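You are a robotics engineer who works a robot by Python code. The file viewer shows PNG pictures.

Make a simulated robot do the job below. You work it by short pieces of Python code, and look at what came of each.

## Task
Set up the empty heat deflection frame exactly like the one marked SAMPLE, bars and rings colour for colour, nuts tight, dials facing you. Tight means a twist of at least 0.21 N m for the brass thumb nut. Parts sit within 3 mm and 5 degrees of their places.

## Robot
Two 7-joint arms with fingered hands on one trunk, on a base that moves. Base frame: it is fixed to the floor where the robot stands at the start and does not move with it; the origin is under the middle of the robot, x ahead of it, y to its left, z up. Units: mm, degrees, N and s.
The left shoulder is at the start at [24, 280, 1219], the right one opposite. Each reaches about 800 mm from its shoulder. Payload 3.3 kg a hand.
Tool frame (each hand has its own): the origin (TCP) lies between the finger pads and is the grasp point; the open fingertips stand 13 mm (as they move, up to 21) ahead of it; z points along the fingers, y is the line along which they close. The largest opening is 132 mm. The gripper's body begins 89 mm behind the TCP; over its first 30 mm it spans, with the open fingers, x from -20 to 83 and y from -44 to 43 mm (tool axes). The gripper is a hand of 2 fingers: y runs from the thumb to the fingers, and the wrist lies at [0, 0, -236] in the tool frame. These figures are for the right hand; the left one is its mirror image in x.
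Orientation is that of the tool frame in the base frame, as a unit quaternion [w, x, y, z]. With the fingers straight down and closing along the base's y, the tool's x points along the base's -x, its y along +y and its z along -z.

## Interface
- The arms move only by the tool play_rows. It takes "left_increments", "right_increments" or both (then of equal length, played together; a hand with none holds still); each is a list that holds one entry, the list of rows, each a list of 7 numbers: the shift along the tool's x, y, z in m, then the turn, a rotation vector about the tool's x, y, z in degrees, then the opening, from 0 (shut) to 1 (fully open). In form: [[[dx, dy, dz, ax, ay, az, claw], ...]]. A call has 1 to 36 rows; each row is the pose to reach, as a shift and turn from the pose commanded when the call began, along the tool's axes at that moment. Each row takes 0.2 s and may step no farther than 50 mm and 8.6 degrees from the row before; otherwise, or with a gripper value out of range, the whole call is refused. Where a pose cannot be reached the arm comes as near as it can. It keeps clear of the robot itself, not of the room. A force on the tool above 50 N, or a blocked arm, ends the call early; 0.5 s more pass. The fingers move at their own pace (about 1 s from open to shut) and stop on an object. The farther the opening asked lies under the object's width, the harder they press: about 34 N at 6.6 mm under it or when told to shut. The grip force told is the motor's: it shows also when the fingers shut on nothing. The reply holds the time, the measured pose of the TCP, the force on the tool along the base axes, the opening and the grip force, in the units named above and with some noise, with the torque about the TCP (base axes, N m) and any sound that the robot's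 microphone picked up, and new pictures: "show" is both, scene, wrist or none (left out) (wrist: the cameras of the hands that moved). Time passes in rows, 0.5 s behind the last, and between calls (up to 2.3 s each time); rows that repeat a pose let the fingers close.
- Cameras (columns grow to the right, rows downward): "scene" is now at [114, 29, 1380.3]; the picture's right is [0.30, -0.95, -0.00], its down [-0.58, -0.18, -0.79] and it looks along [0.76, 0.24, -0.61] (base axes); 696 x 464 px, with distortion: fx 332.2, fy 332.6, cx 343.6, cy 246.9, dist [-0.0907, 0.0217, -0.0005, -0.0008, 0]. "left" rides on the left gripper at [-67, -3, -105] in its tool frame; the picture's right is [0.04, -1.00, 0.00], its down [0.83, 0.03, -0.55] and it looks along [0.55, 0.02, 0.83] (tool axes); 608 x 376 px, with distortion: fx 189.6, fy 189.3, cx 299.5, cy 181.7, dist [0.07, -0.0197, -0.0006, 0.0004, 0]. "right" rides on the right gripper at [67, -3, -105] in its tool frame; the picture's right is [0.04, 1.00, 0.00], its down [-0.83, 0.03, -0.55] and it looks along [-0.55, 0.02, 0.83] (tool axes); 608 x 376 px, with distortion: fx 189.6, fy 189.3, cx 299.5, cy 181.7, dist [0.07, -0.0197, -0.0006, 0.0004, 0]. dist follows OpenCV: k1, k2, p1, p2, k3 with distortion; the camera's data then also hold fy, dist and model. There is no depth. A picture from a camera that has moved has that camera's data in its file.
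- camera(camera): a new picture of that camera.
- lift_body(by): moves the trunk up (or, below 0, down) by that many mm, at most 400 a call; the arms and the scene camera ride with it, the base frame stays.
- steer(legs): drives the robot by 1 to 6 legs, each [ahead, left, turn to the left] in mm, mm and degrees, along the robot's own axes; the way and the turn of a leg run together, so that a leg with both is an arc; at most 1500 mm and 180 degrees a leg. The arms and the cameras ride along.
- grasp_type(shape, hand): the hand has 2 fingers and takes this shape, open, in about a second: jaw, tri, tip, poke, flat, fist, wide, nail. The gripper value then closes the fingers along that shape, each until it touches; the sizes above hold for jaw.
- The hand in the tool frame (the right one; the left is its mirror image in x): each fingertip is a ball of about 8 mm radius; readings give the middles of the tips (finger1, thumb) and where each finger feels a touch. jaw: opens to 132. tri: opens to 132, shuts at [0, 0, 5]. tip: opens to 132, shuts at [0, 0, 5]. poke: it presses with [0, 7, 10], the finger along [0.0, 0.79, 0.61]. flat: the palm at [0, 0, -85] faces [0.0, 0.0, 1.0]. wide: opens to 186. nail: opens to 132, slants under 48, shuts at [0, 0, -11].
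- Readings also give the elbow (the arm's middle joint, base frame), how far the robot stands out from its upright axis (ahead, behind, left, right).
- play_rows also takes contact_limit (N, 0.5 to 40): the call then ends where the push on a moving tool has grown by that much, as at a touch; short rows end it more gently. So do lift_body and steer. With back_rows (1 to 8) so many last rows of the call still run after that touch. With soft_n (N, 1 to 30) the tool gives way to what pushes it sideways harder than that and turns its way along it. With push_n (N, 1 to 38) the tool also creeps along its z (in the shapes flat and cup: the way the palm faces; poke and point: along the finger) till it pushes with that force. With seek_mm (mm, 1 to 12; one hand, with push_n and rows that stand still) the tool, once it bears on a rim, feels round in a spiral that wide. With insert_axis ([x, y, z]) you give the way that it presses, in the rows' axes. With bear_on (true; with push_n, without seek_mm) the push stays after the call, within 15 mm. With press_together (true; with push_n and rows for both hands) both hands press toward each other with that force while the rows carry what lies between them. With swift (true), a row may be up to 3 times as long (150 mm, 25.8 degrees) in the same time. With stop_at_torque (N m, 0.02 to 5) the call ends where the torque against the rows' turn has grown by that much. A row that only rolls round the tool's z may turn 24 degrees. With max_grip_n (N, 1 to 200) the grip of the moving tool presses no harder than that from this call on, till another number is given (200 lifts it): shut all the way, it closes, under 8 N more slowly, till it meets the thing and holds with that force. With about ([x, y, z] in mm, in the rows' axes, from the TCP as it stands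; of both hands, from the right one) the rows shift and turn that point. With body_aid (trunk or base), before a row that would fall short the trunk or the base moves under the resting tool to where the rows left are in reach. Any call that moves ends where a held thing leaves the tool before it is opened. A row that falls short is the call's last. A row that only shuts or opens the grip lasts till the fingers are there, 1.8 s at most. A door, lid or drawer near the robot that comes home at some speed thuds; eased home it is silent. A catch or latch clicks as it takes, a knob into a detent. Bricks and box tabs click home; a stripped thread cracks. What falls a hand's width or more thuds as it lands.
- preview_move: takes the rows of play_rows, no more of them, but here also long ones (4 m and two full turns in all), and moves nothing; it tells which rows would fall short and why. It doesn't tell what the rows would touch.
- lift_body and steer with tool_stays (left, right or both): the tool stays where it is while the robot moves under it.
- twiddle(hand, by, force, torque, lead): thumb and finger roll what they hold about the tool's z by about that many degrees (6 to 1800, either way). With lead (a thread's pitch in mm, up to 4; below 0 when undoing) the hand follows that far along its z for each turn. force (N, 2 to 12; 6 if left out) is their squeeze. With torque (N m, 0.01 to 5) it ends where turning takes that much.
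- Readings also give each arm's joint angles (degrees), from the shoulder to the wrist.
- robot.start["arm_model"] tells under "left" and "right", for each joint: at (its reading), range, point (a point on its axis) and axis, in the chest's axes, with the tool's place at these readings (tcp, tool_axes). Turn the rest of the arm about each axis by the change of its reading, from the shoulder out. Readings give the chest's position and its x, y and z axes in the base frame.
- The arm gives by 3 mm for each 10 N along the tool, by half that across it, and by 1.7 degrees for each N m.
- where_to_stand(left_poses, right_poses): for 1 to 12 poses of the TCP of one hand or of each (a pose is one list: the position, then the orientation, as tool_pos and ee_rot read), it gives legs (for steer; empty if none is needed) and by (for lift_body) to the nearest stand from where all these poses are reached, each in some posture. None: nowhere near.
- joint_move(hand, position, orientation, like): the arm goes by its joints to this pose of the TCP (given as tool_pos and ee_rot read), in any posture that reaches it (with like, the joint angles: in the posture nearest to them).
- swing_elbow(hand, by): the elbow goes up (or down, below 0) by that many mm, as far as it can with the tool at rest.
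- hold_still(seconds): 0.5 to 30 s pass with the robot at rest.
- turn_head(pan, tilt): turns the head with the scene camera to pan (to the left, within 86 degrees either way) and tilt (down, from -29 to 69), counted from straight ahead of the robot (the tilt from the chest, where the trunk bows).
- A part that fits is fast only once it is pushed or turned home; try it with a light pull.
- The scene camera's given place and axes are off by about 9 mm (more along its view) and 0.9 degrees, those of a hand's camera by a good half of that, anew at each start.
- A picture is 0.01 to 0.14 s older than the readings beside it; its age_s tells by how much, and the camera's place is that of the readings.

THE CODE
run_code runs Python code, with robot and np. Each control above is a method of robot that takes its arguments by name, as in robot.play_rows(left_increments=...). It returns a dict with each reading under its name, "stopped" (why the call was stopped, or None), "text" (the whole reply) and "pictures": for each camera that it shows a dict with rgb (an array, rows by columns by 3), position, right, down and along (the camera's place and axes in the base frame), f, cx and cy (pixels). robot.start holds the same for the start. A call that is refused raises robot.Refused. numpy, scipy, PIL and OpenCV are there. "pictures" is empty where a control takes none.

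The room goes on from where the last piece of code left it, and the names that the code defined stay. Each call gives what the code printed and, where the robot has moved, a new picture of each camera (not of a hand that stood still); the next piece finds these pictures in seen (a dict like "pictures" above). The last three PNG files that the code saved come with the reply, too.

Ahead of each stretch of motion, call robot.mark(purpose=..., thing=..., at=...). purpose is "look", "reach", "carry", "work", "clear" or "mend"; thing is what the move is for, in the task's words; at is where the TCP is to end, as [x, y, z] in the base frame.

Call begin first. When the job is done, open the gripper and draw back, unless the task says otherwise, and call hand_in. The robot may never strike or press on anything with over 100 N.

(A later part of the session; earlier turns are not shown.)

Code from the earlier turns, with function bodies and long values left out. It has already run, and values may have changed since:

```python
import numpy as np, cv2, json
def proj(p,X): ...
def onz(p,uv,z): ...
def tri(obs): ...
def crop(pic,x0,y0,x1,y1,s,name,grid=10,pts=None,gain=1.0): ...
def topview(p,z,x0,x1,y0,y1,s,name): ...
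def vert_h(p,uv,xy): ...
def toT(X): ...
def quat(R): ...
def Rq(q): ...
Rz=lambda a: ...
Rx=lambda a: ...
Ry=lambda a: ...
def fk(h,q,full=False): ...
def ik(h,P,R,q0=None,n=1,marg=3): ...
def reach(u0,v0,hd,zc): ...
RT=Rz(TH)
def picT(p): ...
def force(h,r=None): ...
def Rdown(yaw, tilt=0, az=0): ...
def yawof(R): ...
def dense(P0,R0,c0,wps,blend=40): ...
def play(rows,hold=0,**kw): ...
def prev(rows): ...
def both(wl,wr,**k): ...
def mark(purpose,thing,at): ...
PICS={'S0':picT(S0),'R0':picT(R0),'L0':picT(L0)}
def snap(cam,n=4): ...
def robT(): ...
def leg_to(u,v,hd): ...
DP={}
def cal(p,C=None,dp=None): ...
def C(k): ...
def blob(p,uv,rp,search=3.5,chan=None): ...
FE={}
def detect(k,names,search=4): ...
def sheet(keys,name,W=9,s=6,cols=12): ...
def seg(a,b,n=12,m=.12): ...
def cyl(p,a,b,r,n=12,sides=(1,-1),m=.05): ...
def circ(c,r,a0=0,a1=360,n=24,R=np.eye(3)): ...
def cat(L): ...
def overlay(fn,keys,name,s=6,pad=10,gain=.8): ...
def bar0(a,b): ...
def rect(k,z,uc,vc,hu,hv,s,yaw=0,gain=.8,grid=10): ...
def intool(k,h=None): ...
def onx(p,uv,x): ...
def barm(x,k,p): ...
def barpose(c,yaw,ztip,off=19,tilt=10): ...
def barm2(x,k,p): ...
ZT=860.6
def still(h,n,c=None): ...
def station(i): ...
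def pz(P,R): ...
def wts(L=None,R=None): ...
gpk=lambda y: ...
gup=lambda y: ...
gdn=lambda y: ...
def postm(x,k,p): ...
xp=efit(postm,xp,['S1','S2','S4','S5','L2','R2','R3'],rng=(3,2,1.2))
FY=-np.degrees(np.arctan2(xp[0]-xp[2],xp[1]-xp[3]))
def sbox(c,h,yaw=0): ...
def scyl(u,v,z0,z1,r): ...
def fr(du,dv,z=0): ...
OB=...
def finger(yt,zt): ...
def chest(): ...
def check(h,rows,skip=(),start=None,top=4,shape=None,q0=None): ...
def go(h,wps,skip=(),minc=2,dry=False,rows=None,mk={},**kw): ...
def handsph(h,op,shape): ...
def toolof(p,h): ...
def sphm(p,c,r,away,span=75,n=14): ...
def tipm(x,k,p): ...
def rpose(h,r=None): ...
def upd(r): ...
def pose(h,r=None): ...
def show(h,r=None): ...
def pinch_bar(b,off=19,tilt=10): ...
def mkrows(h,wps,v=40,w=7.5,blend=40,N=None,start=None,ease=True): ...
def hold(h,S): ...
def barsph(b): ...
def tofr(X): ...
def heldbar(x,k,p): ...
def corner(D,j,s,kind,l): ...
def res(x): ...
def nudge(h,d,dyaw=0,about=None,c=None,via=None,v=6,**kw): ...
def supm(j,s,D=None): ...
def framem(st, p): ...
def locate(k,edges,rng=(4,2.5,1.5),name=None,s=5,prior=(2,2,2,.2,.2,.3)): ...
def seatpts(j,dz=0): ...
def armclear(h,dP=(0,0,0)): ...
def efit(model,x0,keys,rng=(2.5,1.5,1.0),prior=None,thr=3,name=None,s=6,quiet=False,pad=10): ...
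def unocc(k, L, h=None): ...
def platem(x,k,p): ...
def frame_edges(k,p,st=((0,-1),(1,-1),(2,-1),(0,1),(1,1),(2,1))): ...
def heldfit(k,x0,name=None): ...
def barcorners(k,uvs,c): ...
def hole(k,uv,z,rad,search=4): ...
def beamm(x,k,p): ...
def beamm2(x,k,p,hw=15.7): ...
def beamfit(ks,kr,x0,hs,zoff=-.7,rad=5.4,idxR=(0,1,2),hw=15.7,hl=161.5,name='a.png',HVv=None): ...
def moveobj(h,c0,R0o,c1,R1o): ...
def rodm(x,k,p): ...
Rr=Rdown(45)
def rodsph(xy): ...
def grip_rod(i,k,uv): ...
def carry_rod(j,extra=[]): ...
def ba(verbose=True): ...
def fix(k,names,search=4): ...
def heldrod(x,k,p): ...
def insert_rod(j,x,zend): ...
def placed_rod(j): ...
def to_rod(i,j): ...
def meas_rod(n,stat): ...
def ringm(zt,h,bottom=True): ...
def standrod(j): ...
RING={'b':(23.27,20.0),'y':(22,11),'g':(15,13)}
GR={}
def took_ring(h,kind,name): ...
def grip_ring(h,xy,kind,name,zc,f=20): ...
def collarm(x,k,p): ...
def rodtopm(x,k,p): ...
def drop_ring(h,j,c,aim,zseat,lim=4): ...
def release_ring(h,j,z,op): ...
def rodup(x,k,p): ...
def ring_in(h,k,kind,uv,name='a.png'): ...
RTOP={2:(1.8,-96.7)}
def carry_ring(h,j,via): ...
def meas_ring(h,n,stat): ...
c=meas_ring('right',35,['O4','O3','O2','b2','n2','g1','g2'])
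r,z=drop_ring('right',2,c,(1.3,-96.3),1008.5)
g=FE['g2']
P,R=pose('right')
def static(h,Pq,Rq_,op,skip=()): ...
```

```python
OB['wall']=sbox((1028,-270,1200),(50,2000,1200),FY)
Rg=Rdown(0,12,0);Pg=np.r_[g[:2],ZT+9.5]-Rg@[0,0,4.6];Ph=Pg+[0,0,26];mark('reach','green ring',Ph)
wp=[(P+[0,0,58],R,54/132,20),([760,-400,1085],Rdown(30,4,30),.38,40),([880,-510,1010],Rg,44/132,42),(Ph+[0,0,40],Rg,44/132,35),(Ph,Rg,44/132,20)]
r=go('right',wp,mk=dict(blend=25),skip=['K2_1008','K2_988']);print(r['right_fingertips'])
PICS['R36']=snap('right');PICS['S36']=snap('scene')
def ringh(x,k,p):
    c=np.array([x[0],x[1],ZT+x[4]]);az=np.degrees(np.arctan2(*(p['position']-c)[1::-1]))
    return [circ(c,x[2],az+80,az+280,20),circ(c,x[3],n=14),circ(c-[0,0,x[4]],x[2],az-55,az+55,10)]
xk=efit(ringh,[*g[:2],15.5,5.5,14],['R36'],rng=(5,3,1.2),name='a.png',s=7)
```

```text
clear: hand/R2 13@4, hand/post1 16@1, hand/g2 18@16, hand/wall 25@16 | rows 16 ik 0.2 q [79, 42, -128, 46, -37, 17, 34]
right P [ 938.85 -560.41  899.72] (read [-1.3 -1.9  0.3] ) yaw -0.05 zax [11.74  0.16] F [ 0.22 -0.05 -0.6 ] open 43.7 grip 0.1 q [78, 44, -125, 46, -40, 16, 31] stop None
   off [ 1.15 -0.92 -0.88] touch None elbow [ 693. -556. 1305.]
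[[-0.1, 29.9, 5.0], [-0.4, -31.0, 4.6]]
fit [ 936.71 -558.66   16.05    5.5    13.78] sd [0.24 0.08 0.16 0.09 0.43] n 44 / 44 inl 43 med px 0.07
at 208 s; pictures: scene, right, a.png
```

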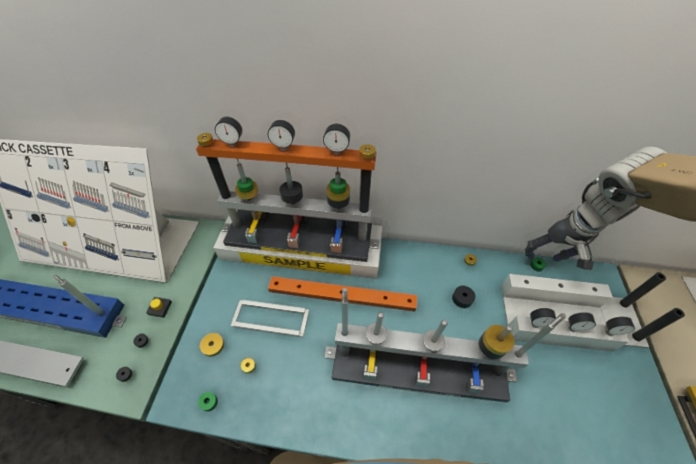

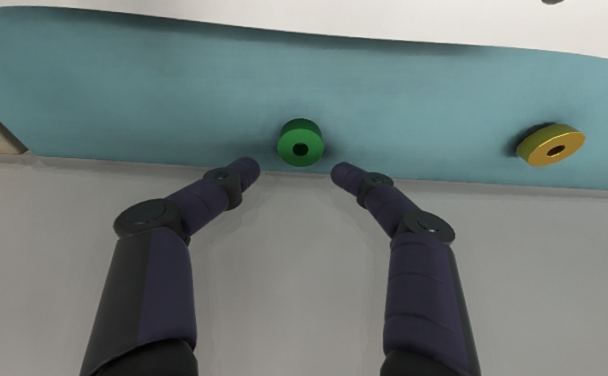

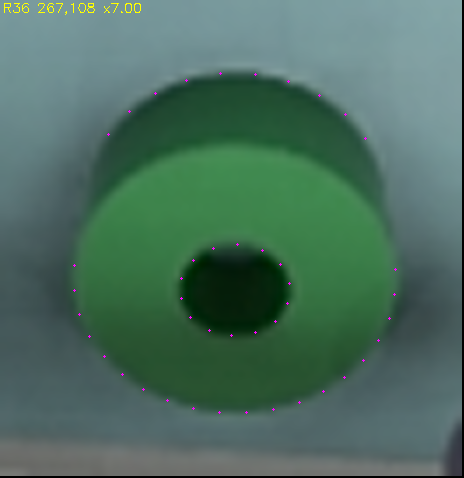

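```python
RING['g']=(16.05,14.0)
def grip_ring(h,xy,kind,name,zc,f=20,keepR=False):
    rr,hh=RING[kind];P,R=pose(h);Rg=R if keepR else Rdown(yawof(R)[0]);Pg=np.r_[xy,ZT+zc]-Rg@[0,0,4.6]
    go(h,[(Pg+[0,0,16],Rg),(Pg,Rg)],mk=dict(v=12,w=3,blend=4),skip=[name,'table'])
    r=play(still(h,2,0),max_grip_n=f);print(r.get(h+'_touch'),r[h+'_fingertips'])
    assert 2*rr-9<r[h+'_opening']<2*rr+2
    OB.pop(name);P,R=pose(h);hold(h,[[xy[0]+(rr-hh/2)*np.cos(a),xy[1]+(rr-hh/2)*np.sin(a),ZT+hh/2,hh/2] for a in np.linspace(0,6.28,13)]);GR['kind']=kind
    k='G'+name;PICS[k]=snap(h,2);p=C(k);c0=P+R@[0,0,4.6];c0[2]=ZT+hh;uv=blob(p,proj(p,c0),7.5,7);ring_in(h,k,kind,uv)
grip_ring('right',xk[:2],'g','g2',9.5,15,True)
RTOP[2]=(1.6,-96.5);Rp=Rz(-45)@pose('right')[1]
carry_ring('right',2,[([890,-520,1000],),([770,-390,1090],Rz(-35)@pose('right')[1]),([715,-362,1096],Rp)])
c=meas_ring('right',37,['b1x'][:0]+['b2','n2','O5','O4','D1','D2','D3'])
```

```text
clear: hand/wall 24@1, arm/wall 33@1, hand/rackB 40@4, hand/dial1 61@4 | rows 4 ik 0.2 q [73, 39, -125, 37, -36, 19, 32]
right P [ 935.23 -558.04  876.24] (read [ 0.3 -0.3 -0.5] ) yaw -0.08 zax [11.76  0.11] F [-0.51  0.65  0.1 ] open 43.9 grip 0.1 q [73, 41, -124, 41, -37, 17, 32] stop None
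   off [-0.54  0.63  1.63] touch [[4.5, 30.2, 15.5], [4.5, -33.9, 14.7]] elbow [ 694. -544. 1286.]
right P [ 936.5  -558.57  876.95] (read [-1.2  0.5 -0.7] ) yaw -0.14 zax [11.77  0.03] F [-0.51 -0.49  3.2 ] open 26.5 grip 10.6 q [74, 41, -124, 41, -37, 17, 32] stop None
[[1.4, 17.4, 7.9], [4.0, -20.4, 10.9]] [[0.1, 22.8, 6.3], [0.2, -21.9, 4.4]]
fit [ 938.56 -558.86   16.05    5.6 ] sd [0.11 0.07 0.09 0.08] n 34 / 34 inl 33 med px 0.06
ring top in tool [-1.53 -0.28  2.72]
clear: held/R2 11@17, hand/post1 16@15, hand/R2 18@16, held/wall 19@1 | rows 17 ik 0.2 q [135, 13, -145, 144, -44, -2, 169]
right hand would fall short: row 17 (row 17: joint 3, 4 at its end (1 is at the shoulder); short by 4.0 mm and 1.0 degrees; the last pose is in reach with the trunk moved by 50.0 mm; with body_aid the robot looks for a place from which the rows are in reach)
Traceback (most recent call last):
  File "code90", line 12, in <module>
    carry_ring('right',2,[([890,-520,1000],),([770,-390,1090],Rz(-35)@pose('right')[1]),([715,-362,1096],Rp)])
    ~~~~~~~~~~^^^^^^^^^^^^^^^^^^^^^^^^^^^^^^^^^^^^^^^^^^^^^^^^^^^^^^^^^^^^^^^^^^^^^^^^^^^^^^^^^^^^^^^^^^^^^^^^
  File "code86", line 10, in carry_ring
    r=go(h,wp,skip=[('held','table'),('hand','table')],mk=dict(blend=25),hold=2);print(r.get(h+'_mean force'))
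  File "code28", line 75, in go
    if not ok or c<minc:raise RuntimeError('not played')
                        ^^^^^^^^^^^^^^^^^^^^^^^^^^^^^^^^
RuntimeError: not played
at 210 s; pictures: scene, right, a.png
```

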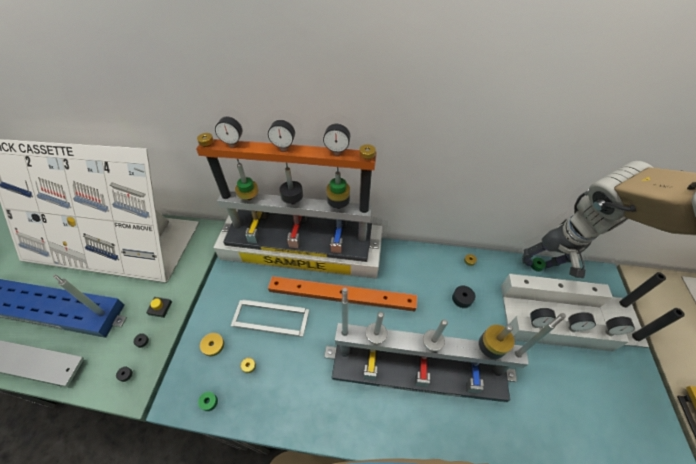

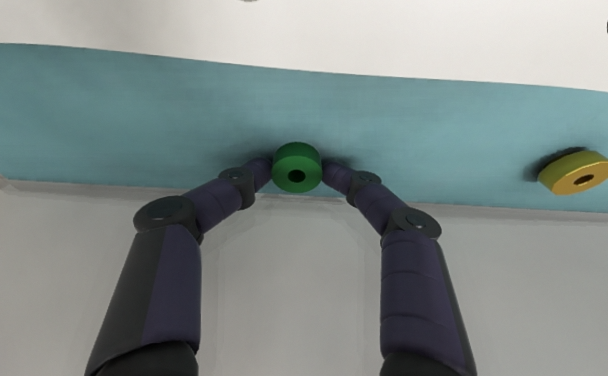

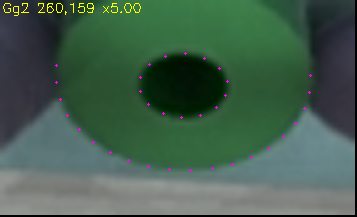

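```python
mark('carry','green ring',fr(*RTOP[2],1086))
r=upd(robot.lift_body(by=50));show('right');print(r.get('right_touch'))
assert r['right_opening']>22
def carry_ring(h,j,via,lift=40):
    P,R=pose(h);hh=RING[GR['kind']][1];Rh=via[-1][1] if len(via[-1])>1 and via[-1][1] is not None else R
    Ph=fr(*RTOP[j],1060.5+9+hh)-Rh@GR['in'];mark('carry','ring',Ph)
    wp=[(P+[0,0,lift],R,0,15 if lift>20 else 30)]+[(w[0],w[1] if len(w)>1 else None,0,40) for w in via]+[(Ph,Rh,0,18)]
    r=go(h,wp,skip=[('held','table'),('hand','table')],mk=dict(blend=25),hold=2);print(r.get(h+'_mean force'))
R=pose('right')[1];Rp=Rz(-42)@R
carry_ring('right',2,[([890,-520,1010],),([770,-390,1090],Rz(-33)@R),([715,-362,1096],Rp)],15)
c=meas_ring('right',37,['b2','n2','O5','O4','D1','D2','D3'])
```

```text
right P [ 936.75 -557.34  923.93] (read [-0.7 -2.6 -1.3] ) yaw -0.0 zax [11.69  0.1 ] F [ 0.41 -0.45 -0.2 ] open 26.7 grip 15.0 q [65, 39, -95, 29, -51, 7, 9] stop None
[[-1.2, 16.0, 5.4], [1.3, -14.8, 4.6]]
clear: held/R2 11@14, hand/post1 14@12, hand/R2 18@13, held/wall 19@1 | rows 14 ik 0.2 q [100, 30, -113, 142, -84, -11, 168]
right P [ 667.08 -365.12 1085.95] (read [-1.2 -1.8 -1.1] ) yaw -42.57 zax [ 8.94 -8.05] F [-0.04  0.92 -0.3 ] open 26.6 grip 15.3 q [107, 26, -124, 143, -73, -13, 170] stop None
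   off [0.08 0.97 0.09] touch [[-1.2, 16.0, 4.9], [2.0, -14.3, 4.3]] elbow [ 716. -466. 1481.]
[-0.09, -0.04, -0.91]
fix R37 [ 0.2  -0.63 -0.13 -0.02  0.01 -0.08] {'b2': 0.3, 'n2': 2.0, 'O5': 0.1, 'O4': 0.2, 'D2': 3.4}
fit [ 668.22 -367.02   16.47    5.72] sd [0.12 0.1  0.14 0.09] n 29 / 34 inl 28 med px 0.11
ring [   1.46  -95.86 1083.48]
at 215 s; pictures: scene, right, left, b.png
```

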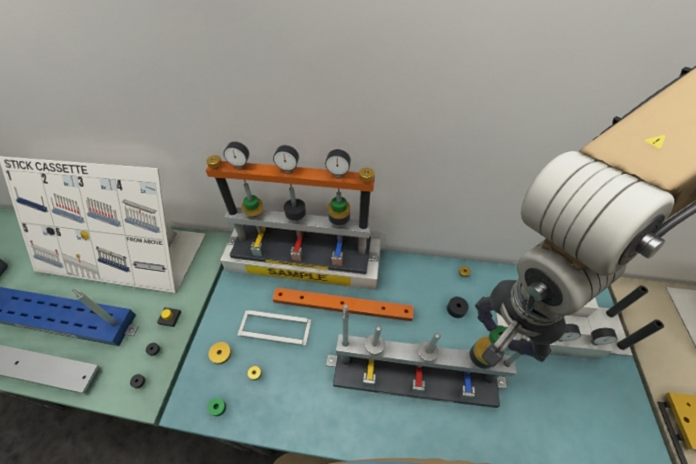

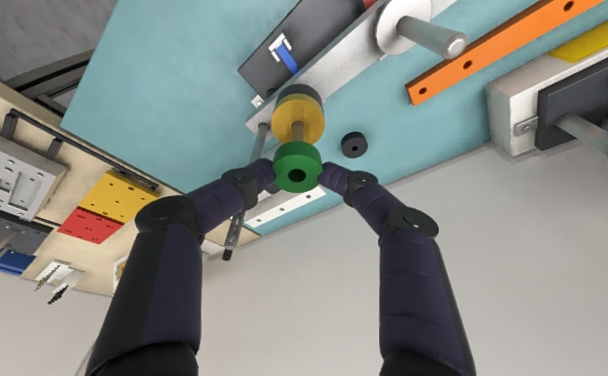

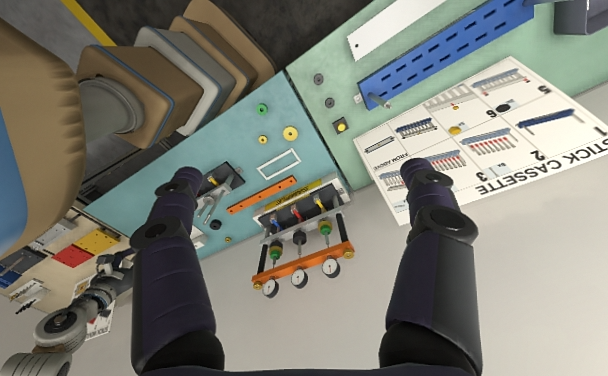

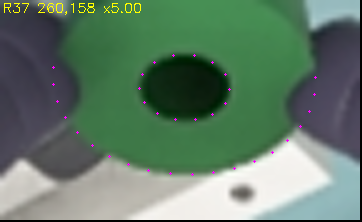

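```python
def ring3(kind,bottom=True):
    rr,hh=RING[kind]
    def m(x,k,p):
        c=np.array(x[:3]);az=np.degrees(np.arctan2(*(p['position']-c)[1::-1]))
        return [circ(c,rr,az+130,az+230,10),circ(c,rr,az-50,az+50,10),circ(c,5.55,n=14)]+([circ(c-[0,0,hh],rr,az-60,az+60,12)] if bottom else [])
    return m
x=efit(ring3('g'),c,['R37'],rng=(3,2,1.2),prior=[3,3,1.5],name='a.png',s=7);print('ring',tofr(x))
def below(kind,zt):
    rr,hh=RING[kind]
    def m(x,k,p):
        c=np.array([x[0],x[1],zt]);az=np.degrees(np.arctan2(*(p['position']-c)[1::-1]));return [circ(c,rr,az-110,az+110,24)]+cyl(p,c+[0,0,4],c+[0,0,18],4.85,5)
    return m
y_=efit(below('y',1019.7),station(2)[:2]+[1,-1],['R37'],rng=(3,2,1.2),name='b.png',s=7);print('yellow',tofr([*y_,0]))
```

```text
fit [ 667.16 -366.03 1084.98] sd [0.24 0.21 0.36] n 45 / 46 inl 45 med px 0.17
ring [   0.39  -94.89 1084.98]
fit [ 666.07 -366.09] sd [0.15 0.13] n 32 / 34 inl 23 med px 0.32
yellow [ -0.71 -94.97   0.  ]
at 215 s; pictures: a.png, b.png
```

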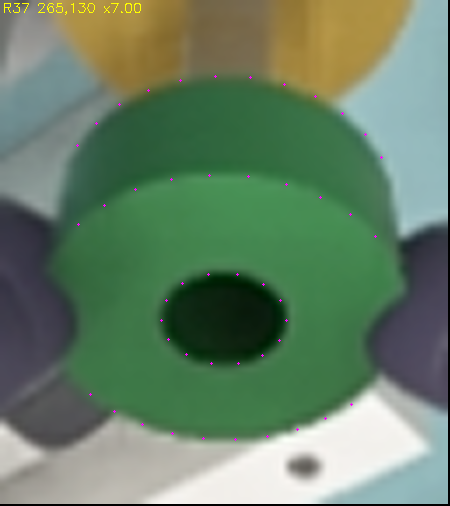

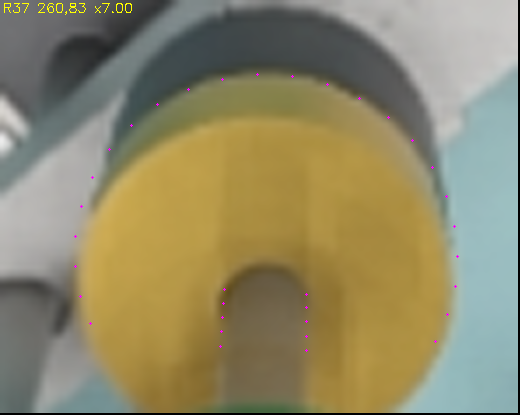

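```python
PICS['S37']=snap('scene');fix('S37',['O1','O2','y1','n1','n2','b2','O5'],3)
def stack(x,k,p):
    c=np.array(x[:3]);az=np.degrees(np.arctan2(*(p['position']-c)[1::-1]))
    return [circ(c,23.13,az-120,az+120,24),circ(c-[0,0,11],23.13,az-50,az+50,10),circ(c-[0,0,31],23.13,az-40,az+40,10),circ(c,5.3,az-70,az+70,6)]
for z0 in(1019.7,):
    c0=onz(C('R37'),(297.8,126),z0);print(tofr(c0));y_=efit(stack,c0,['R37'],rng=(2.5,2,1.2),name='b.png',s=7);print('yellow',tofr(y_))
print(tofr(onz(C('R37'),(456,46),1060.5)))
crop(PICS['R37'],240,70,350,160,9,'a.png',gain=1.2,pts=proj(C('R37'),np.r_[circ(fr(0,-95.3,1019.7),23.13,n=40)[0],circ(fr(0,-95.3,988.7),23.13,n=40)[0]]))
```

```text
fix S37 [ 0.01 -0.02  0.01 -0.01 -0.01 -0.  ] {'O1': 0.2, 'O2': 0.0, 'y1': 0.1, 'n1': 0.0, 'n2': 0.2, 'b2': 0.1, 'O5': 0.1}
[   2.54  -97.26 1019.7 ]
fit [ 669.14 -368.65 1019.58] sd [0.21 0.22 0.66] n 50 / 50 inl 41 med px 0.21
yellow [   2.41  -97.47 1019.58]
[  -1.67   -0.64 1060.5 ]
at 215 s; pictures: b.png, a.png
```

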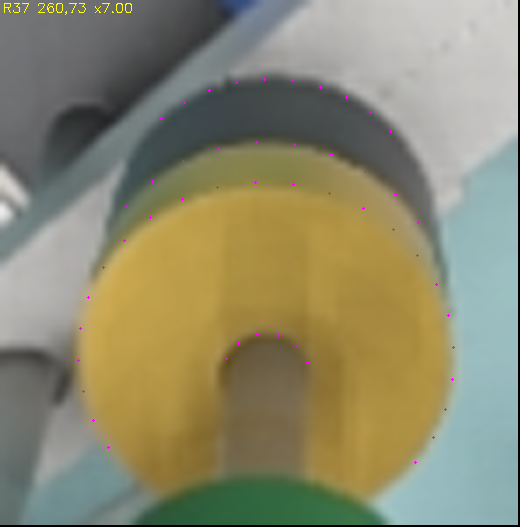

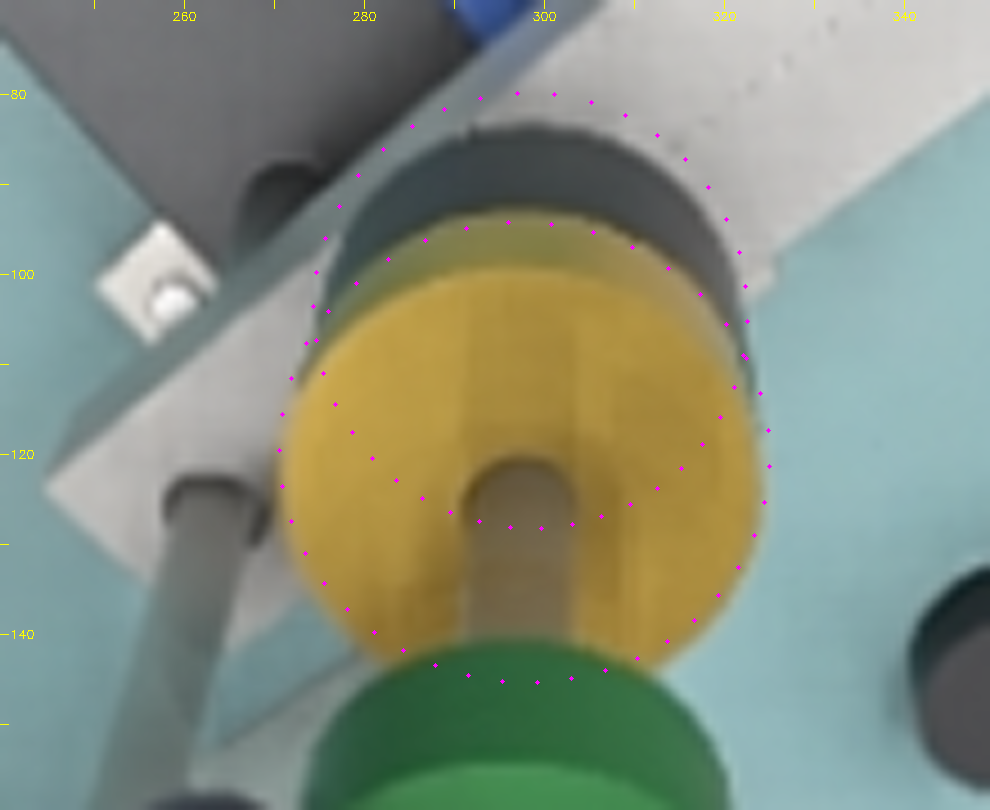

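```python
r,z=drop_ring('right',2,x,(2.1,-97.0),1020.5)
assert 1016<z<1025
release_ring('right',2,1020,42)
PICS['R38']=snap('right');PICS['S38']=snap('scene');fix('R38',['b2','O5','O4','O3']);fix('S38',['O1','O2','y1','n1','n2','b2','O5'],3)
crop(PICS['R38'],220,40,420,240,5,'a.png',gain=1.2)
```

```text
clear: hand/R2 8@7, hand/post1 21@4, held/post1 30@4, held/gray 45@15 | rows 15 ik 0.1 q [97, 25, -128, 134, -71, -22, 163]
right P [ 669.22 -368.4  1034.16] (read [-2.1 -2.   0.1] ) yaw -42.68 zax [ 8.96 -7.94] F [0.09 0.44 0.1 ] open 26.8 grip 15.1 q [97, 25, -128, 136, -72, -23, 164] stop stopped in row 15 (right hand): the force on the tool changed by as much as was asked; the commanded pose now lies on the row's line, as far along as the tool got
   off [ 0.47 -1.14  1.19] touch [[-0.9, 15.6, 4.6], [1.6, -14.4, 3.8]] elbow [ 724. -464. 1437.]
ring bottom now 1019.1900391089675 [-0.01, 0.02, -0.01]
right P [ 669.07 -368.46 1033.98] (read [-2.1 -1.9  0.1] ) yaw -42.66 zax [ 8.95 -7.97] F [ 0.5  -0.01  0.1 ] open 43.1 grip 0.1 q [97, 25, -128, 136, -72, -23, 164] stop None
fix R38 [-0.1  -0.51  0.26  0.   -0.   -0.01] {'b2': 0.1, 'O5': 0.6, 'O4': 0.2}
fix S38 [ 0.01 -0.02  0.01 -0.01 -0.01 -0.  ] {'O1': 0.2, 'O2': 0.0, 'y1': 0.1, 'n1': 0.0, 'n2': 0.2, 'b2': 0.1, 'O5': 0.1}
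at 220 s; pictures: scene, right, a.png
```

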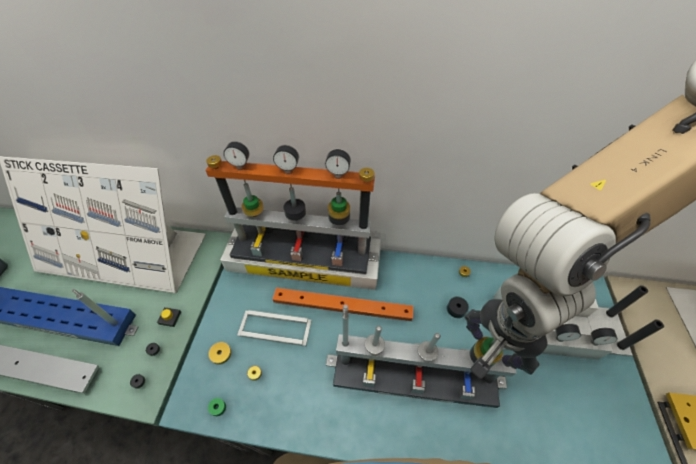

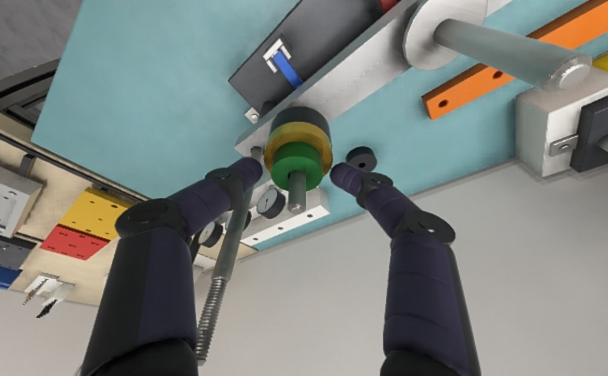

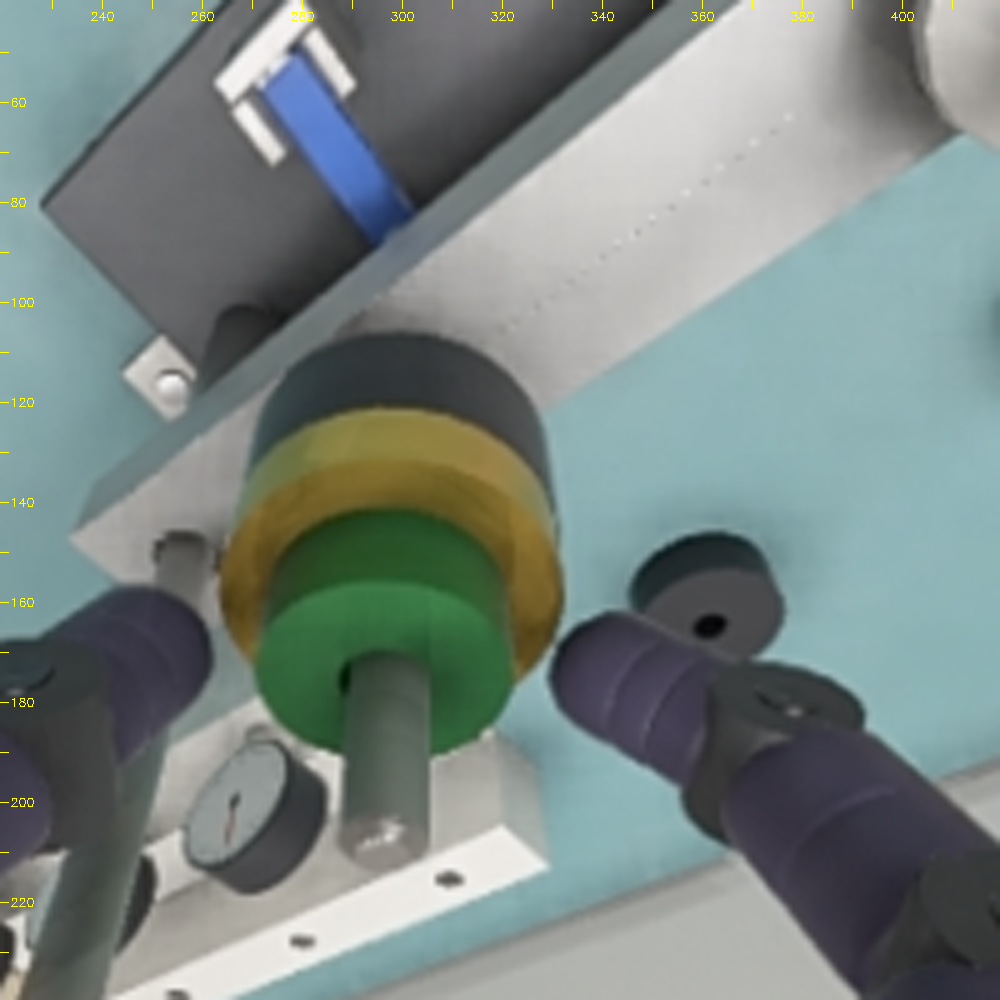

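```python
crop(PICS['R38'],535,40,608,105,10,'b.png',grid=5,gain=1.1)
crop(PICS['S38'],360,315,460,365,12,'c.png',grid=5,gain=1.1)
P,R=pose('right');Rg=Rdown(5);Ph=np.r_[FE['b2'][:2],ZT+15.6+28];mark('reach','black ring',Ph)
wp=[(P+[0,0,50],R,44/132,18),([745,-355,1080],Rdown(-20,5,-20),.4,35),(Ph+[-8,0,70],Rg,60/132,42),(Ph,Rg,62/132,22)]
r=go('right',wp,mk=dict(blend=25),skip=['K2_1020','K2_1008']);print(r['right_fingertips'])
PICS['R39']=snap('right');xk=efit(ringm(880.6,20),[*FE['b2'][:2],23.2,5.5],['R39'],rng=(5,2,1.2),name='a.png',s=5)
```

```text
clear: hand/post1 4@5, hand/K2_988 16@1, hand/R2 16@3, hand/b2 17@14 | rows 14 ik 0.2 q [80, 25, -132, 67, -43, 8, 59]
right P [ 826.7  -367.04  904.93] (read [-0.9 -0.6 -1.1] ) yaw 5.07 zax [0.18 0.02] F [ 0.15 -0.62 -0.2 ] open 61.6 grip 0.0 q [77, 28, -125, 69, -48, 3, 55] stop None
   off [ 0.21 -0.04  0.73] touch None elbow [ 712. -480. 1346.]
[[-0.7, 39.0, 3.9], [-0.7, -39.1, 4.3]]
fit [ 828.05 -366.91   22.97    5.5 ] sd [0.07 0.07 0.06 0.09] n 44 / 44 inl 44 med px 0.07
at 223 s; pictures: scene, right, b.png, c.png, a.png
```

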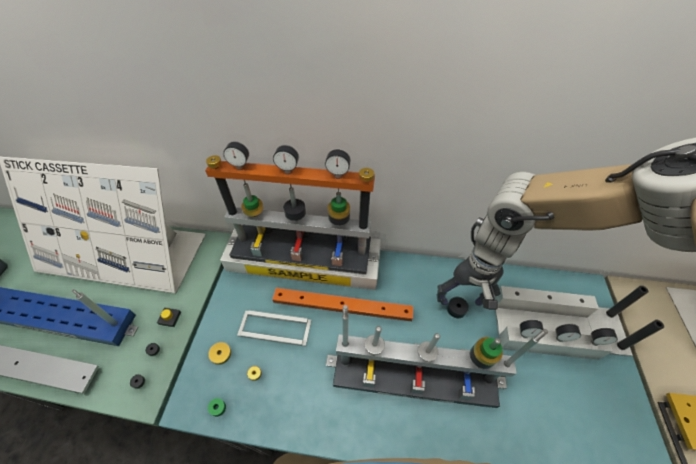

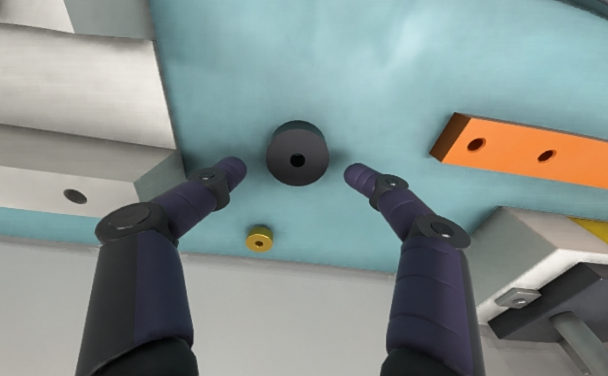

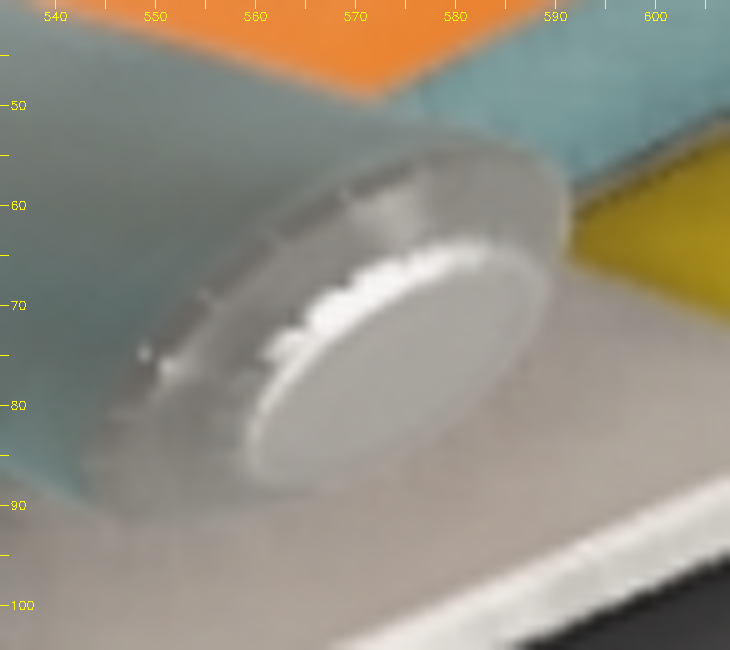

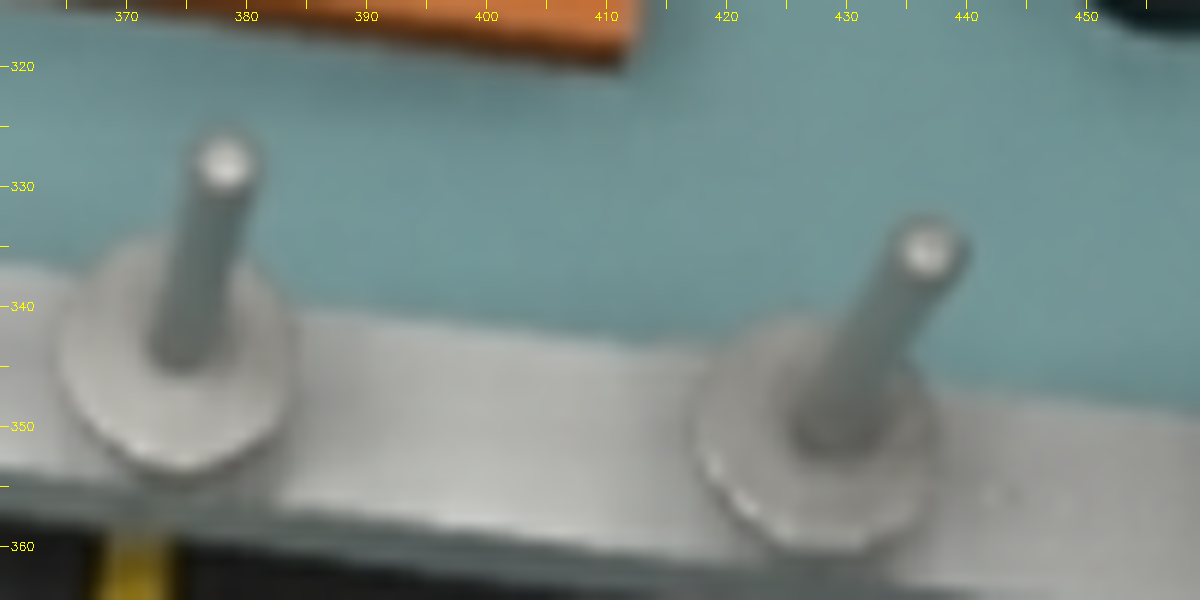

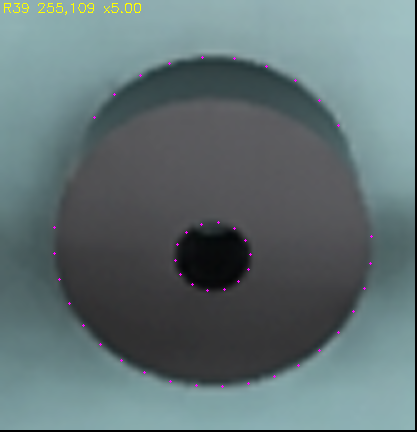

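```python
X,e=tri([(C('R38'),(574,76.2)),(C('S38'),(436.7,335.3)),(C('R37'),(456,46))]);print('rod1',tofr(X),e);RTOP[1]=tuple(tofr(X)[:2])
print('rod0',tofr(onz(C('S38'),(378.1,327.9),X[2])),'rod2',tofr(tri([(C('R38'),(296.5,208.3)),(C('R33'),(294.2,257.8))])[0]));RTOP[0]=tuple(tofr(onz(C('S38'),(378.1,327.9),X[2]))[:2])
grip_ring('right',xk[:2],'b','b2',11.5)
carry_ring('right',1,[([800,-330,1030],),([725,-280,1095],)])
PICS['R40']=snap('right');fix('R40',['O5','O4','O3','O2','n2','D1','D2','D3']);P,R=pose('right');c=P+DP['R40'][:3]+R@GR['in']
x=efit(ring3('b'),c,['R40'],rng=(3,2,1.2),prior=[3,3,1],name='b.png',s=5);print('ring',tofr(x))
xc=efit(collarm,[*station(1)[:2],988.5],['R40'],rng=(3,2,1.2),prior=[3,3,.01]);print('collar',tofr(xc))
```

```text
rod1 [  -2.01   -0.58 1060.6 ] [[-0.1, -1.3], [0.2, -0.3], [0.2, -0.8]]
rod0 [  -2.51   93.15 1060.6 ] rod2 [   1.71  -96.54 1059.99]
clear: hand/rackB 32@4, hand/K2_1008 47@1, hand/K2_988 48@1, hand/orange 48@4 | rows 4 ik 0.1 q [73, 23, -126, 58, -45, 7, 53]
right P [ 827.14 -366.4   876.03] (read [-1.1 -1.3 -0.2] ) yaw 5.09 zax [-0.42 -0.09] F [-1.21  0.57  0.3 ] open 61.6 grip 0.1 q [73, 24, -125, 60, -45, 6, 53] stop None
   off [-0.91  0.51 -0.67] touch None elbow [ 709. -462. 1320.]
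right P [ 827.   -366.78  876.62] (read [-0.9 -1.6 -1.2] ) yaw 5.02 zax [-0.26 -0.03] F [ 0.03 -0.28 -0.4 ] open 38.5 grip 19.8 q [73, 25, -125, 60, -45, 5, 53] stop None
[[-0.4, 22.1, 4.8], [-0.9, -21.0, 4.0]] [[0.2, 26.8, 5.0], [-0.1, -25.6, 3.8]]
fit [ 826.87 -367.12   23.1     5.58] sd [0.11 0.08 0.1  0.08] n 32 / 34 inl 30 med px 0.07
ring top in tool [ 0.18 -0.33 -3.98]
clear: held/R1 12@14, hand/R1 23@14, hand/rackB 37@1, hand/K2_1008 48@3 | rows 14 ik 0.1 q [99, 24, -108, 125, -74, -2, 109]
right P [ 665.16 -270.85 1085.82] (read [-0.  -1.8 -1.1] ) yaw 4.93 zax [-0.26 -0.04] F [ 0.33  0.25 -2.5 ] open 38.5 grip 20.1 q [103, 23, -113, 127, -69, -1, 111] stop None
   off [-1.7   0.49  0.3 ] touch [[-0.5, 22.3, 5.3], [0.1, -20.8, 3.5]] elbow [ 720. -449. 1462.]
[0.35, -0.43, -2.5]
fix R40 [ 0.61  0.11  0.   -0.09  0.01  0.12] {'O2': 0.1, 'n2': 0.1, 'D1': 0.1, 'D2': 0.3}
fit [ 665.71 -270.94 1089.25] sd [0.14 0.09 0.26] n 44 / 46 inl 44 med px 0.17
ring [  -3.05    0.14 1089.25]
fit [ 668.47 -271.16  988.5 ] sd [0.14 0.16 0.01] n 24 / 24 inl 23 med px 0.17
collar [ -0.28  -0.02 988.5 ]
at 230 s; pictures: scene, right, a.png, b.png
```

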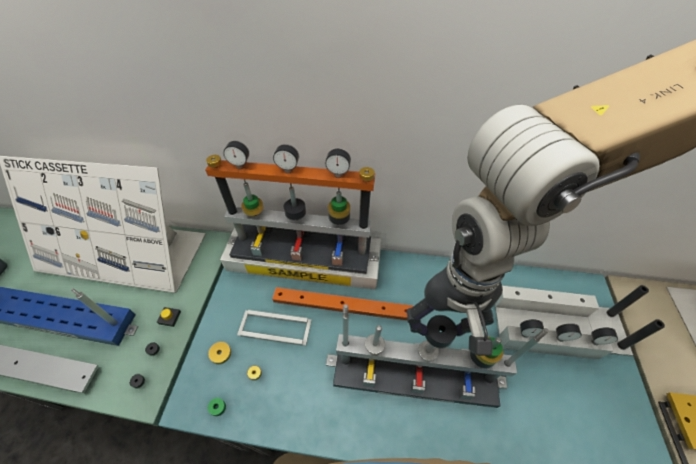

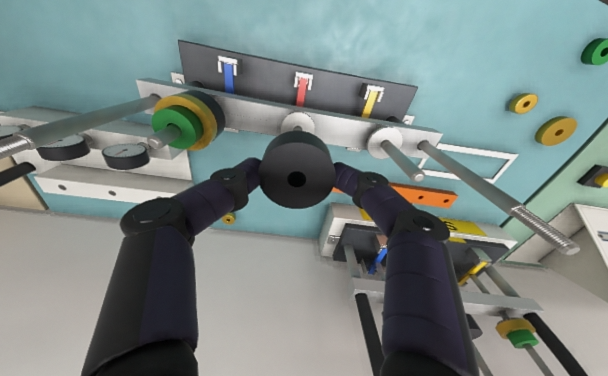

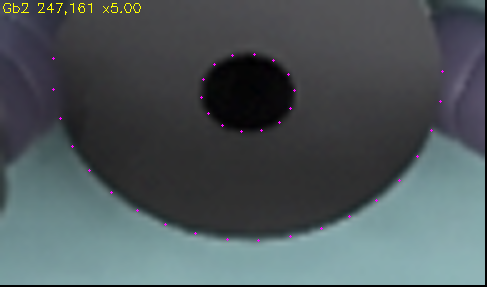

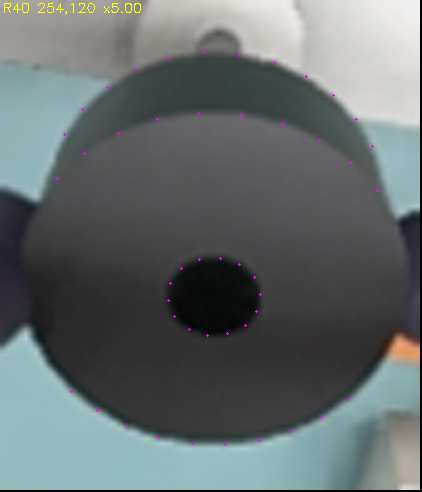

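```python
r,z=drop_ring('right',1,x,(-1.5,-.4),988.7)
assert 985<z<993
release_ring('right',1,988,56)
PICS['R41']=snap('right');fix('R41',['O5','O4','O3','O2','n2','D1','D2','D3','y1','n1'])
Rl=Rdown(135)
wp=[([650,146,960],Rl,.5),([655,146,875],Rl),([655,146,960],Rl),([610,-60,1090],Rl),(station(0)+[0,0,1085],Rl),(station(0)+[0,0,1002],Rl)]
rows=mkrows('left',wp,v=48,ease=False);check('left',rows,skip=['y1','table']);prev({'left':rows});
wts(L=[([655,146,875],Rl),([548,115,875],Rl),(station(0)+[0,0,1085],Rl),(station(0)+[0,0,1002],Rl)])
```

```text
clear: hand/R1 14@6, held/gray 15@21, hand/gray 18@21, hand/K2_1008 22@21 | rows 21 ik 0.1 q [90, 21, -120, 116, -63, -12, 102]
right P [ 668.7  -270.43 1005.05] (read [-2.1 -1.8 -1. ] ) yaw 5.03 zax [-0.32 -0.04] F [-0.69  0.42 -1.  ] open 38.3 grip 20.0 q [90, 22, -119, 117, -64, -13, 103] stop stopped in row 21 (right hand): the force on the tool changed by as much as was asked; the commanded pose now lies on the row's line, as far along as the tool got
   off [2.   1.   2.28] touch [[-0.5, 21.7, 5.1], [0.1, -20.8, 3.7]] elbow [ 726. -440. 1401.]
ring bottom now 988.4764883723246 [0.04, -0.02, 0.04]
right P [ 668.7  -270.64 1004.83] (read [-2.1 -1.7 -1. ] ) yaw 5.04 zax [-0.33 -0.08] F [ 0.39  0.33 -0.3 ] open 56.2 grip 0.0 q [90, 22, -119, 117, -64, -13, 103] stop None
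fix R41 [-0.39 -0.61 -0.21 -0.02  0.03 -0.  ] {'O4': 0.2, 'n2': 0.2, 'n1': 0.1}
clear: hand/post0 2@19, hand/C0 17@21, hand/gray 20@21, hand/R0 25@21 | rows 21 ik 29.0 q [65, -23, -80, 49, -84, -29, 8]
preview: left hand would fall short: row 19, 20, 21 (row 19: the arm would meet the robot's body; short by 48.0 mm and 0.0 degrees; no clear posture reaches the last pose from here; it does with the base 0.0 mm ahead and -100.0 to the left; it does with the tool turned by [-4.0, -30.0, 0.0] degrees about the base axes; with body_aid the robot looks for a place from which the rows are in reach)
left fingertips at the last pose, as now bent (base frame): [[628.0, 202.0, 994.0], [645.0, 349.0, 994.0]]
stand 341 -171 0 by 0.0
at 236 s; pictures: scene, right
```

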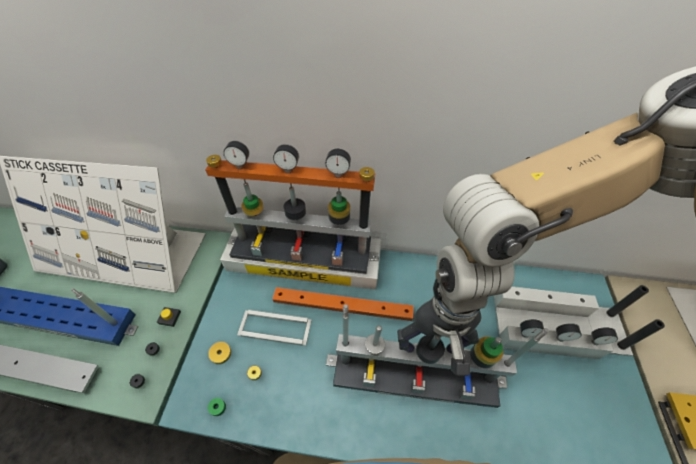

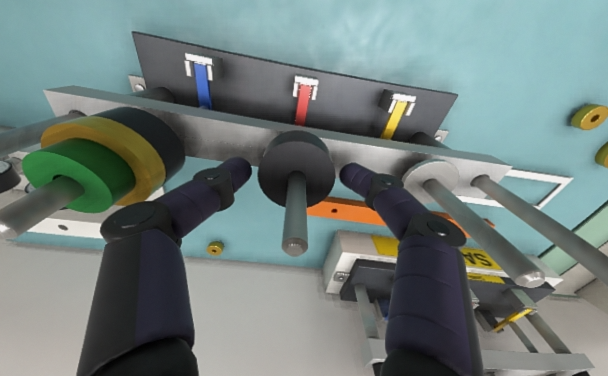

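```python
def slm(x,k,p):return cyl(p,(x[0],x[1],885),(x[0],x[1],972),x[2],14)
SL={1:efit(slm,[770,-737,8.5],['S1','S2','R2','S38'],rng=(3,2,1.2)),2:efit(slm,[848.5,-738,8.5],['S2','S38','S34','R2'],rng=(3,2,1.2))}
P,R=pose('right');Rg=Rdown(45,-5,45);Ph=np.r_[SL[1][:2],981+13+8];mark('reach','spacer sleeve',Ph)
wp=[(P+[0,0,80],R,56/132,25),([750,-320,1100],Rdown(15),.35,38),([775,-600,1060],Rg,.3,44),(Ph+[0,25,20],Rg,36/132,40),(Ph,Rg,36/132,15)]
r=go('right',wp,mk=dict(blend=25),skip=['K1_988'],minc=6)
wp=[([650,146,960],Rl,.45),([655,146,875],Rl),([655,146,960],Rl),([610,-60,1090],Rl),(station(0)+[0,0,1085],Rl),(station(0)+[0,0,1002],Rl)]
rows=mkrows('left',wp,v=48,ease=False);prev({'left':rows});
```

```text
fit [ 770.03 -739.21    9.32] sd [0.33 0.4  0.09] n 111 / 112 inl 107 med px 0.08
fit [ 850.64 -741.25    9.32] sd [0.28 0.29 0.08] n 112 / 112 inl 112 med px 0.07
clear: hand/sl1 15@20, hand/C1 16@1, hand/K2_1008 18@1, hand/K2_988 22@1 | rows 20 ik 0.2 q [98, 70, -143, 61, -54, 20, -33]
right P [ 766.62 -743.63 1002.01] (read [ 0.9  0.4 -2.2] ) yaw 44.97 zax [-3.35 -3.13] F [ 0.61 -0.35  0.3 ] open 36.0 grip 0.1 q [90, 73, -128, 60, -61, 15, -39] stop None
   off [-3.41 -4.43  0.01] touch None elbow [ 609. -671. 1400.]
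Traceback (most recent call last):
  File "code98", line 6, in <module>
    r=go('right',wp,mk=dict(blend=25),skip=['K1_988'],minc=6)
  File "code28", line 77, in go
    if 'contact_limit' not in kw and 'push_n' not in kw and (r['stopped'] or np.linalg.norm(e)>4):raise RuntimeError('did not arrive')
                                                                                                  ^^^^^^^^^^^^^^^^^^^^^^^^^^^^^^^^^^^^
RuntimeError: did not arrive
at 240 s; pictures: scene, right
```

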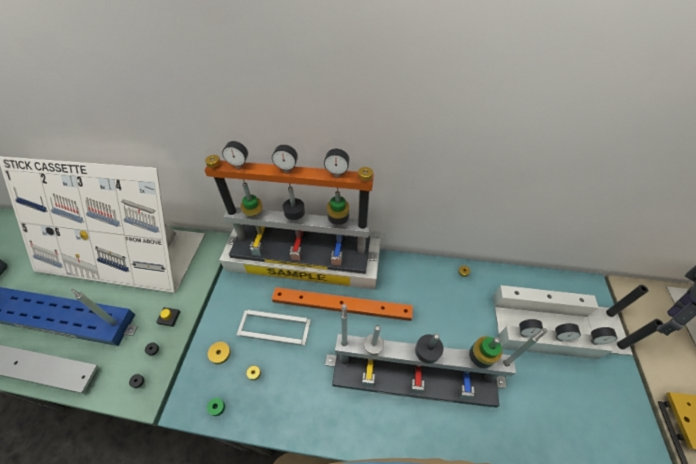

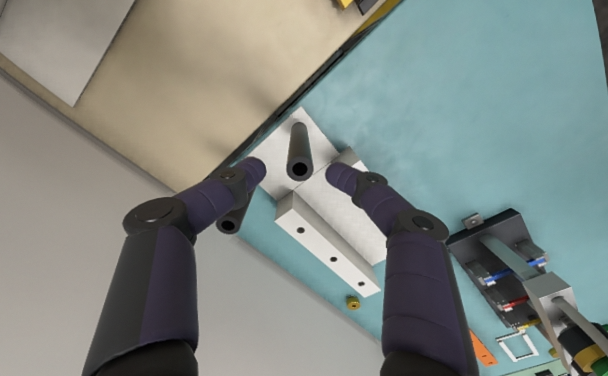

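```python
def go(h,wps,skip=(),minc=2,dry=False,rows=None,mk={},**kw):
    rows=mkrows(h,wps,**mk) if rows is None else np.array(rows,float);c=check(h,rows,skip);pv=robot.preview_move(**{h+'_increments':[rows.tolist()]})
    ok='every row is in reach' in pv['text']
    if not ok:print(pv['text'].split('\n')[0])
    if dry:return ok and c>=minc
    if not ok or c<minc:raise RuntimeError('not played')
    P0,R0=pose(h);Pt=P0+R0@rows[-1,:3]*1000;r=play({h:rows},**kw);e=pose(h)[0]-Pt;print('   off',e,'touch',r.get(h+'_touch'),'elbow',(RT.T@r[h+'_elbow']).round())
    if 'contact_limit' not in kw and 'push_n' not in kw and (r['stopped'] or np.linalg.norm(e)>7):raise RuntimeError('did not arrive')
    return r
PICS['R42']=snap('right');PICS['S42']=snap('scene')
wp=[([650,146,960],Rl,.45),([655,146,875],Rl),([655,146,960],Rl),([610,-60,1090],Rl),(station(0)+[0,0,1085],Rl),(station(0)+[0,0,1002],Rl)]
rows=mkrows('left',wp,v=48,ease=False);prev({'left':rows});print(rows[-6:,2]*-1000+pose('left')[0][2])
wts(L=[(station(0)+[0,0,1002],Rl)]);wts(L=[(station(0)+[0,0,1085],Rl)]);wts(L=[(np.r_[xp[:2],1120],Rl)]);wts(L=[([804,-100,873],Rdown(89))]);wts(R=[([804,-100,873],Rdown(89))])
```

```text
preview: left hand would fall short: row 19, 20, 21 (row 19: the arm would meet the robot's body; short by 45.0 mm and 0.0 degrees; no clear posture reaches the last pose from here; it does with the base 0.0 mm ahead and -100.0 to the left; it does with the tool turned by [-2.0, -15.0, 0.0] degrees about the base axes; with body_aid the robot looks for a place from which the rows are in reach)
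left fingertips at the last pose, as now bent (base frame): [[627.0, 203.0, 996.0], [644.0, 351.0, 996.0]]
[1067.2  1085.88 1087.69 1084.56 1049.52 1001.9 ]
stand 341 -171 0 by -100.0
stand 341 -171 0 by 0.0
stand 341 -171 0 by 0.0
stand 341 -171 -15 by -200.0
stand 341 -171 30 by -200.0
at 240 s; pictures: scene
```

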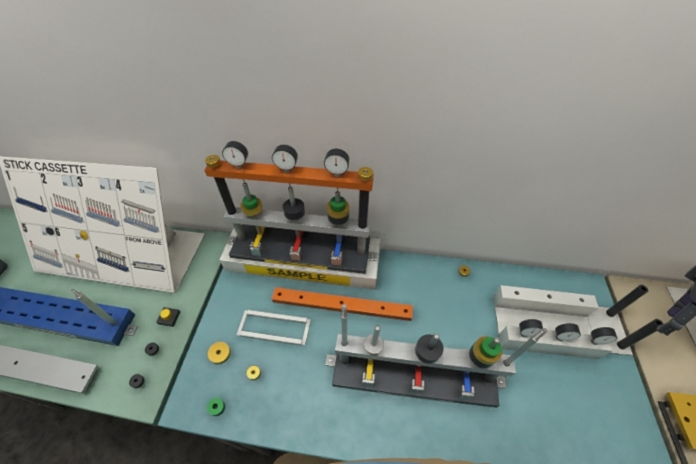

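```python
fix('R42',['n2','O5','O4'])
def sltop(x,k,p):
    c=np.array(x[:3]);az=np.degrees(np.arctan2(*(p['position']-c)[1::-1]))
    return cyl(p,c-[0,0,100],c-[0,0,8],9.3,12)+[circ(c,9.3,az+100,az+260,10),circ(c,x[3],n=10)]
xs=efit(sltop,[770,-739.2,981,5.3],['R42','S2','S38'],rng=(3,2,1.2),name='a.png',s=6)
xs2=efit(sltop,[850.6,-741.2,981,5.3],['S42','S2','R2'],rng=(3,2,1.2))
xs_=efit(sltop,xs,['R42'],rng=(2,1.2),prior=[3,3,.01,.2])
print(vert_h(C('R42'),(298.5,122.5),xs[:2]+[-6.6,-6.6]))
```

```text
fix R42 [ 0.55 -0.59 -0.53 -0.06 -0.   -0.06] {'n2': 0.1}
fit [ 769.7  -738.88  980.29    4.95] sd [0.12 0.14 0.19 0.21] n 126 / 132 inl 99 med px 0.15
fit [ 850.77 -741.28  978.78    9.5 ] sd [0.31 0.3  0.35 0.24] n 125 / 132 inl 122 med px 0.08
fit [ 769.26 -739.03  980.29    5.16] sd [0.18 0.23 0.01 0.16] n 44 / 44 inl 25 med px 0.46
[ 764.04 -746.33  862.88]
at 240 s; pictures: a.png
```

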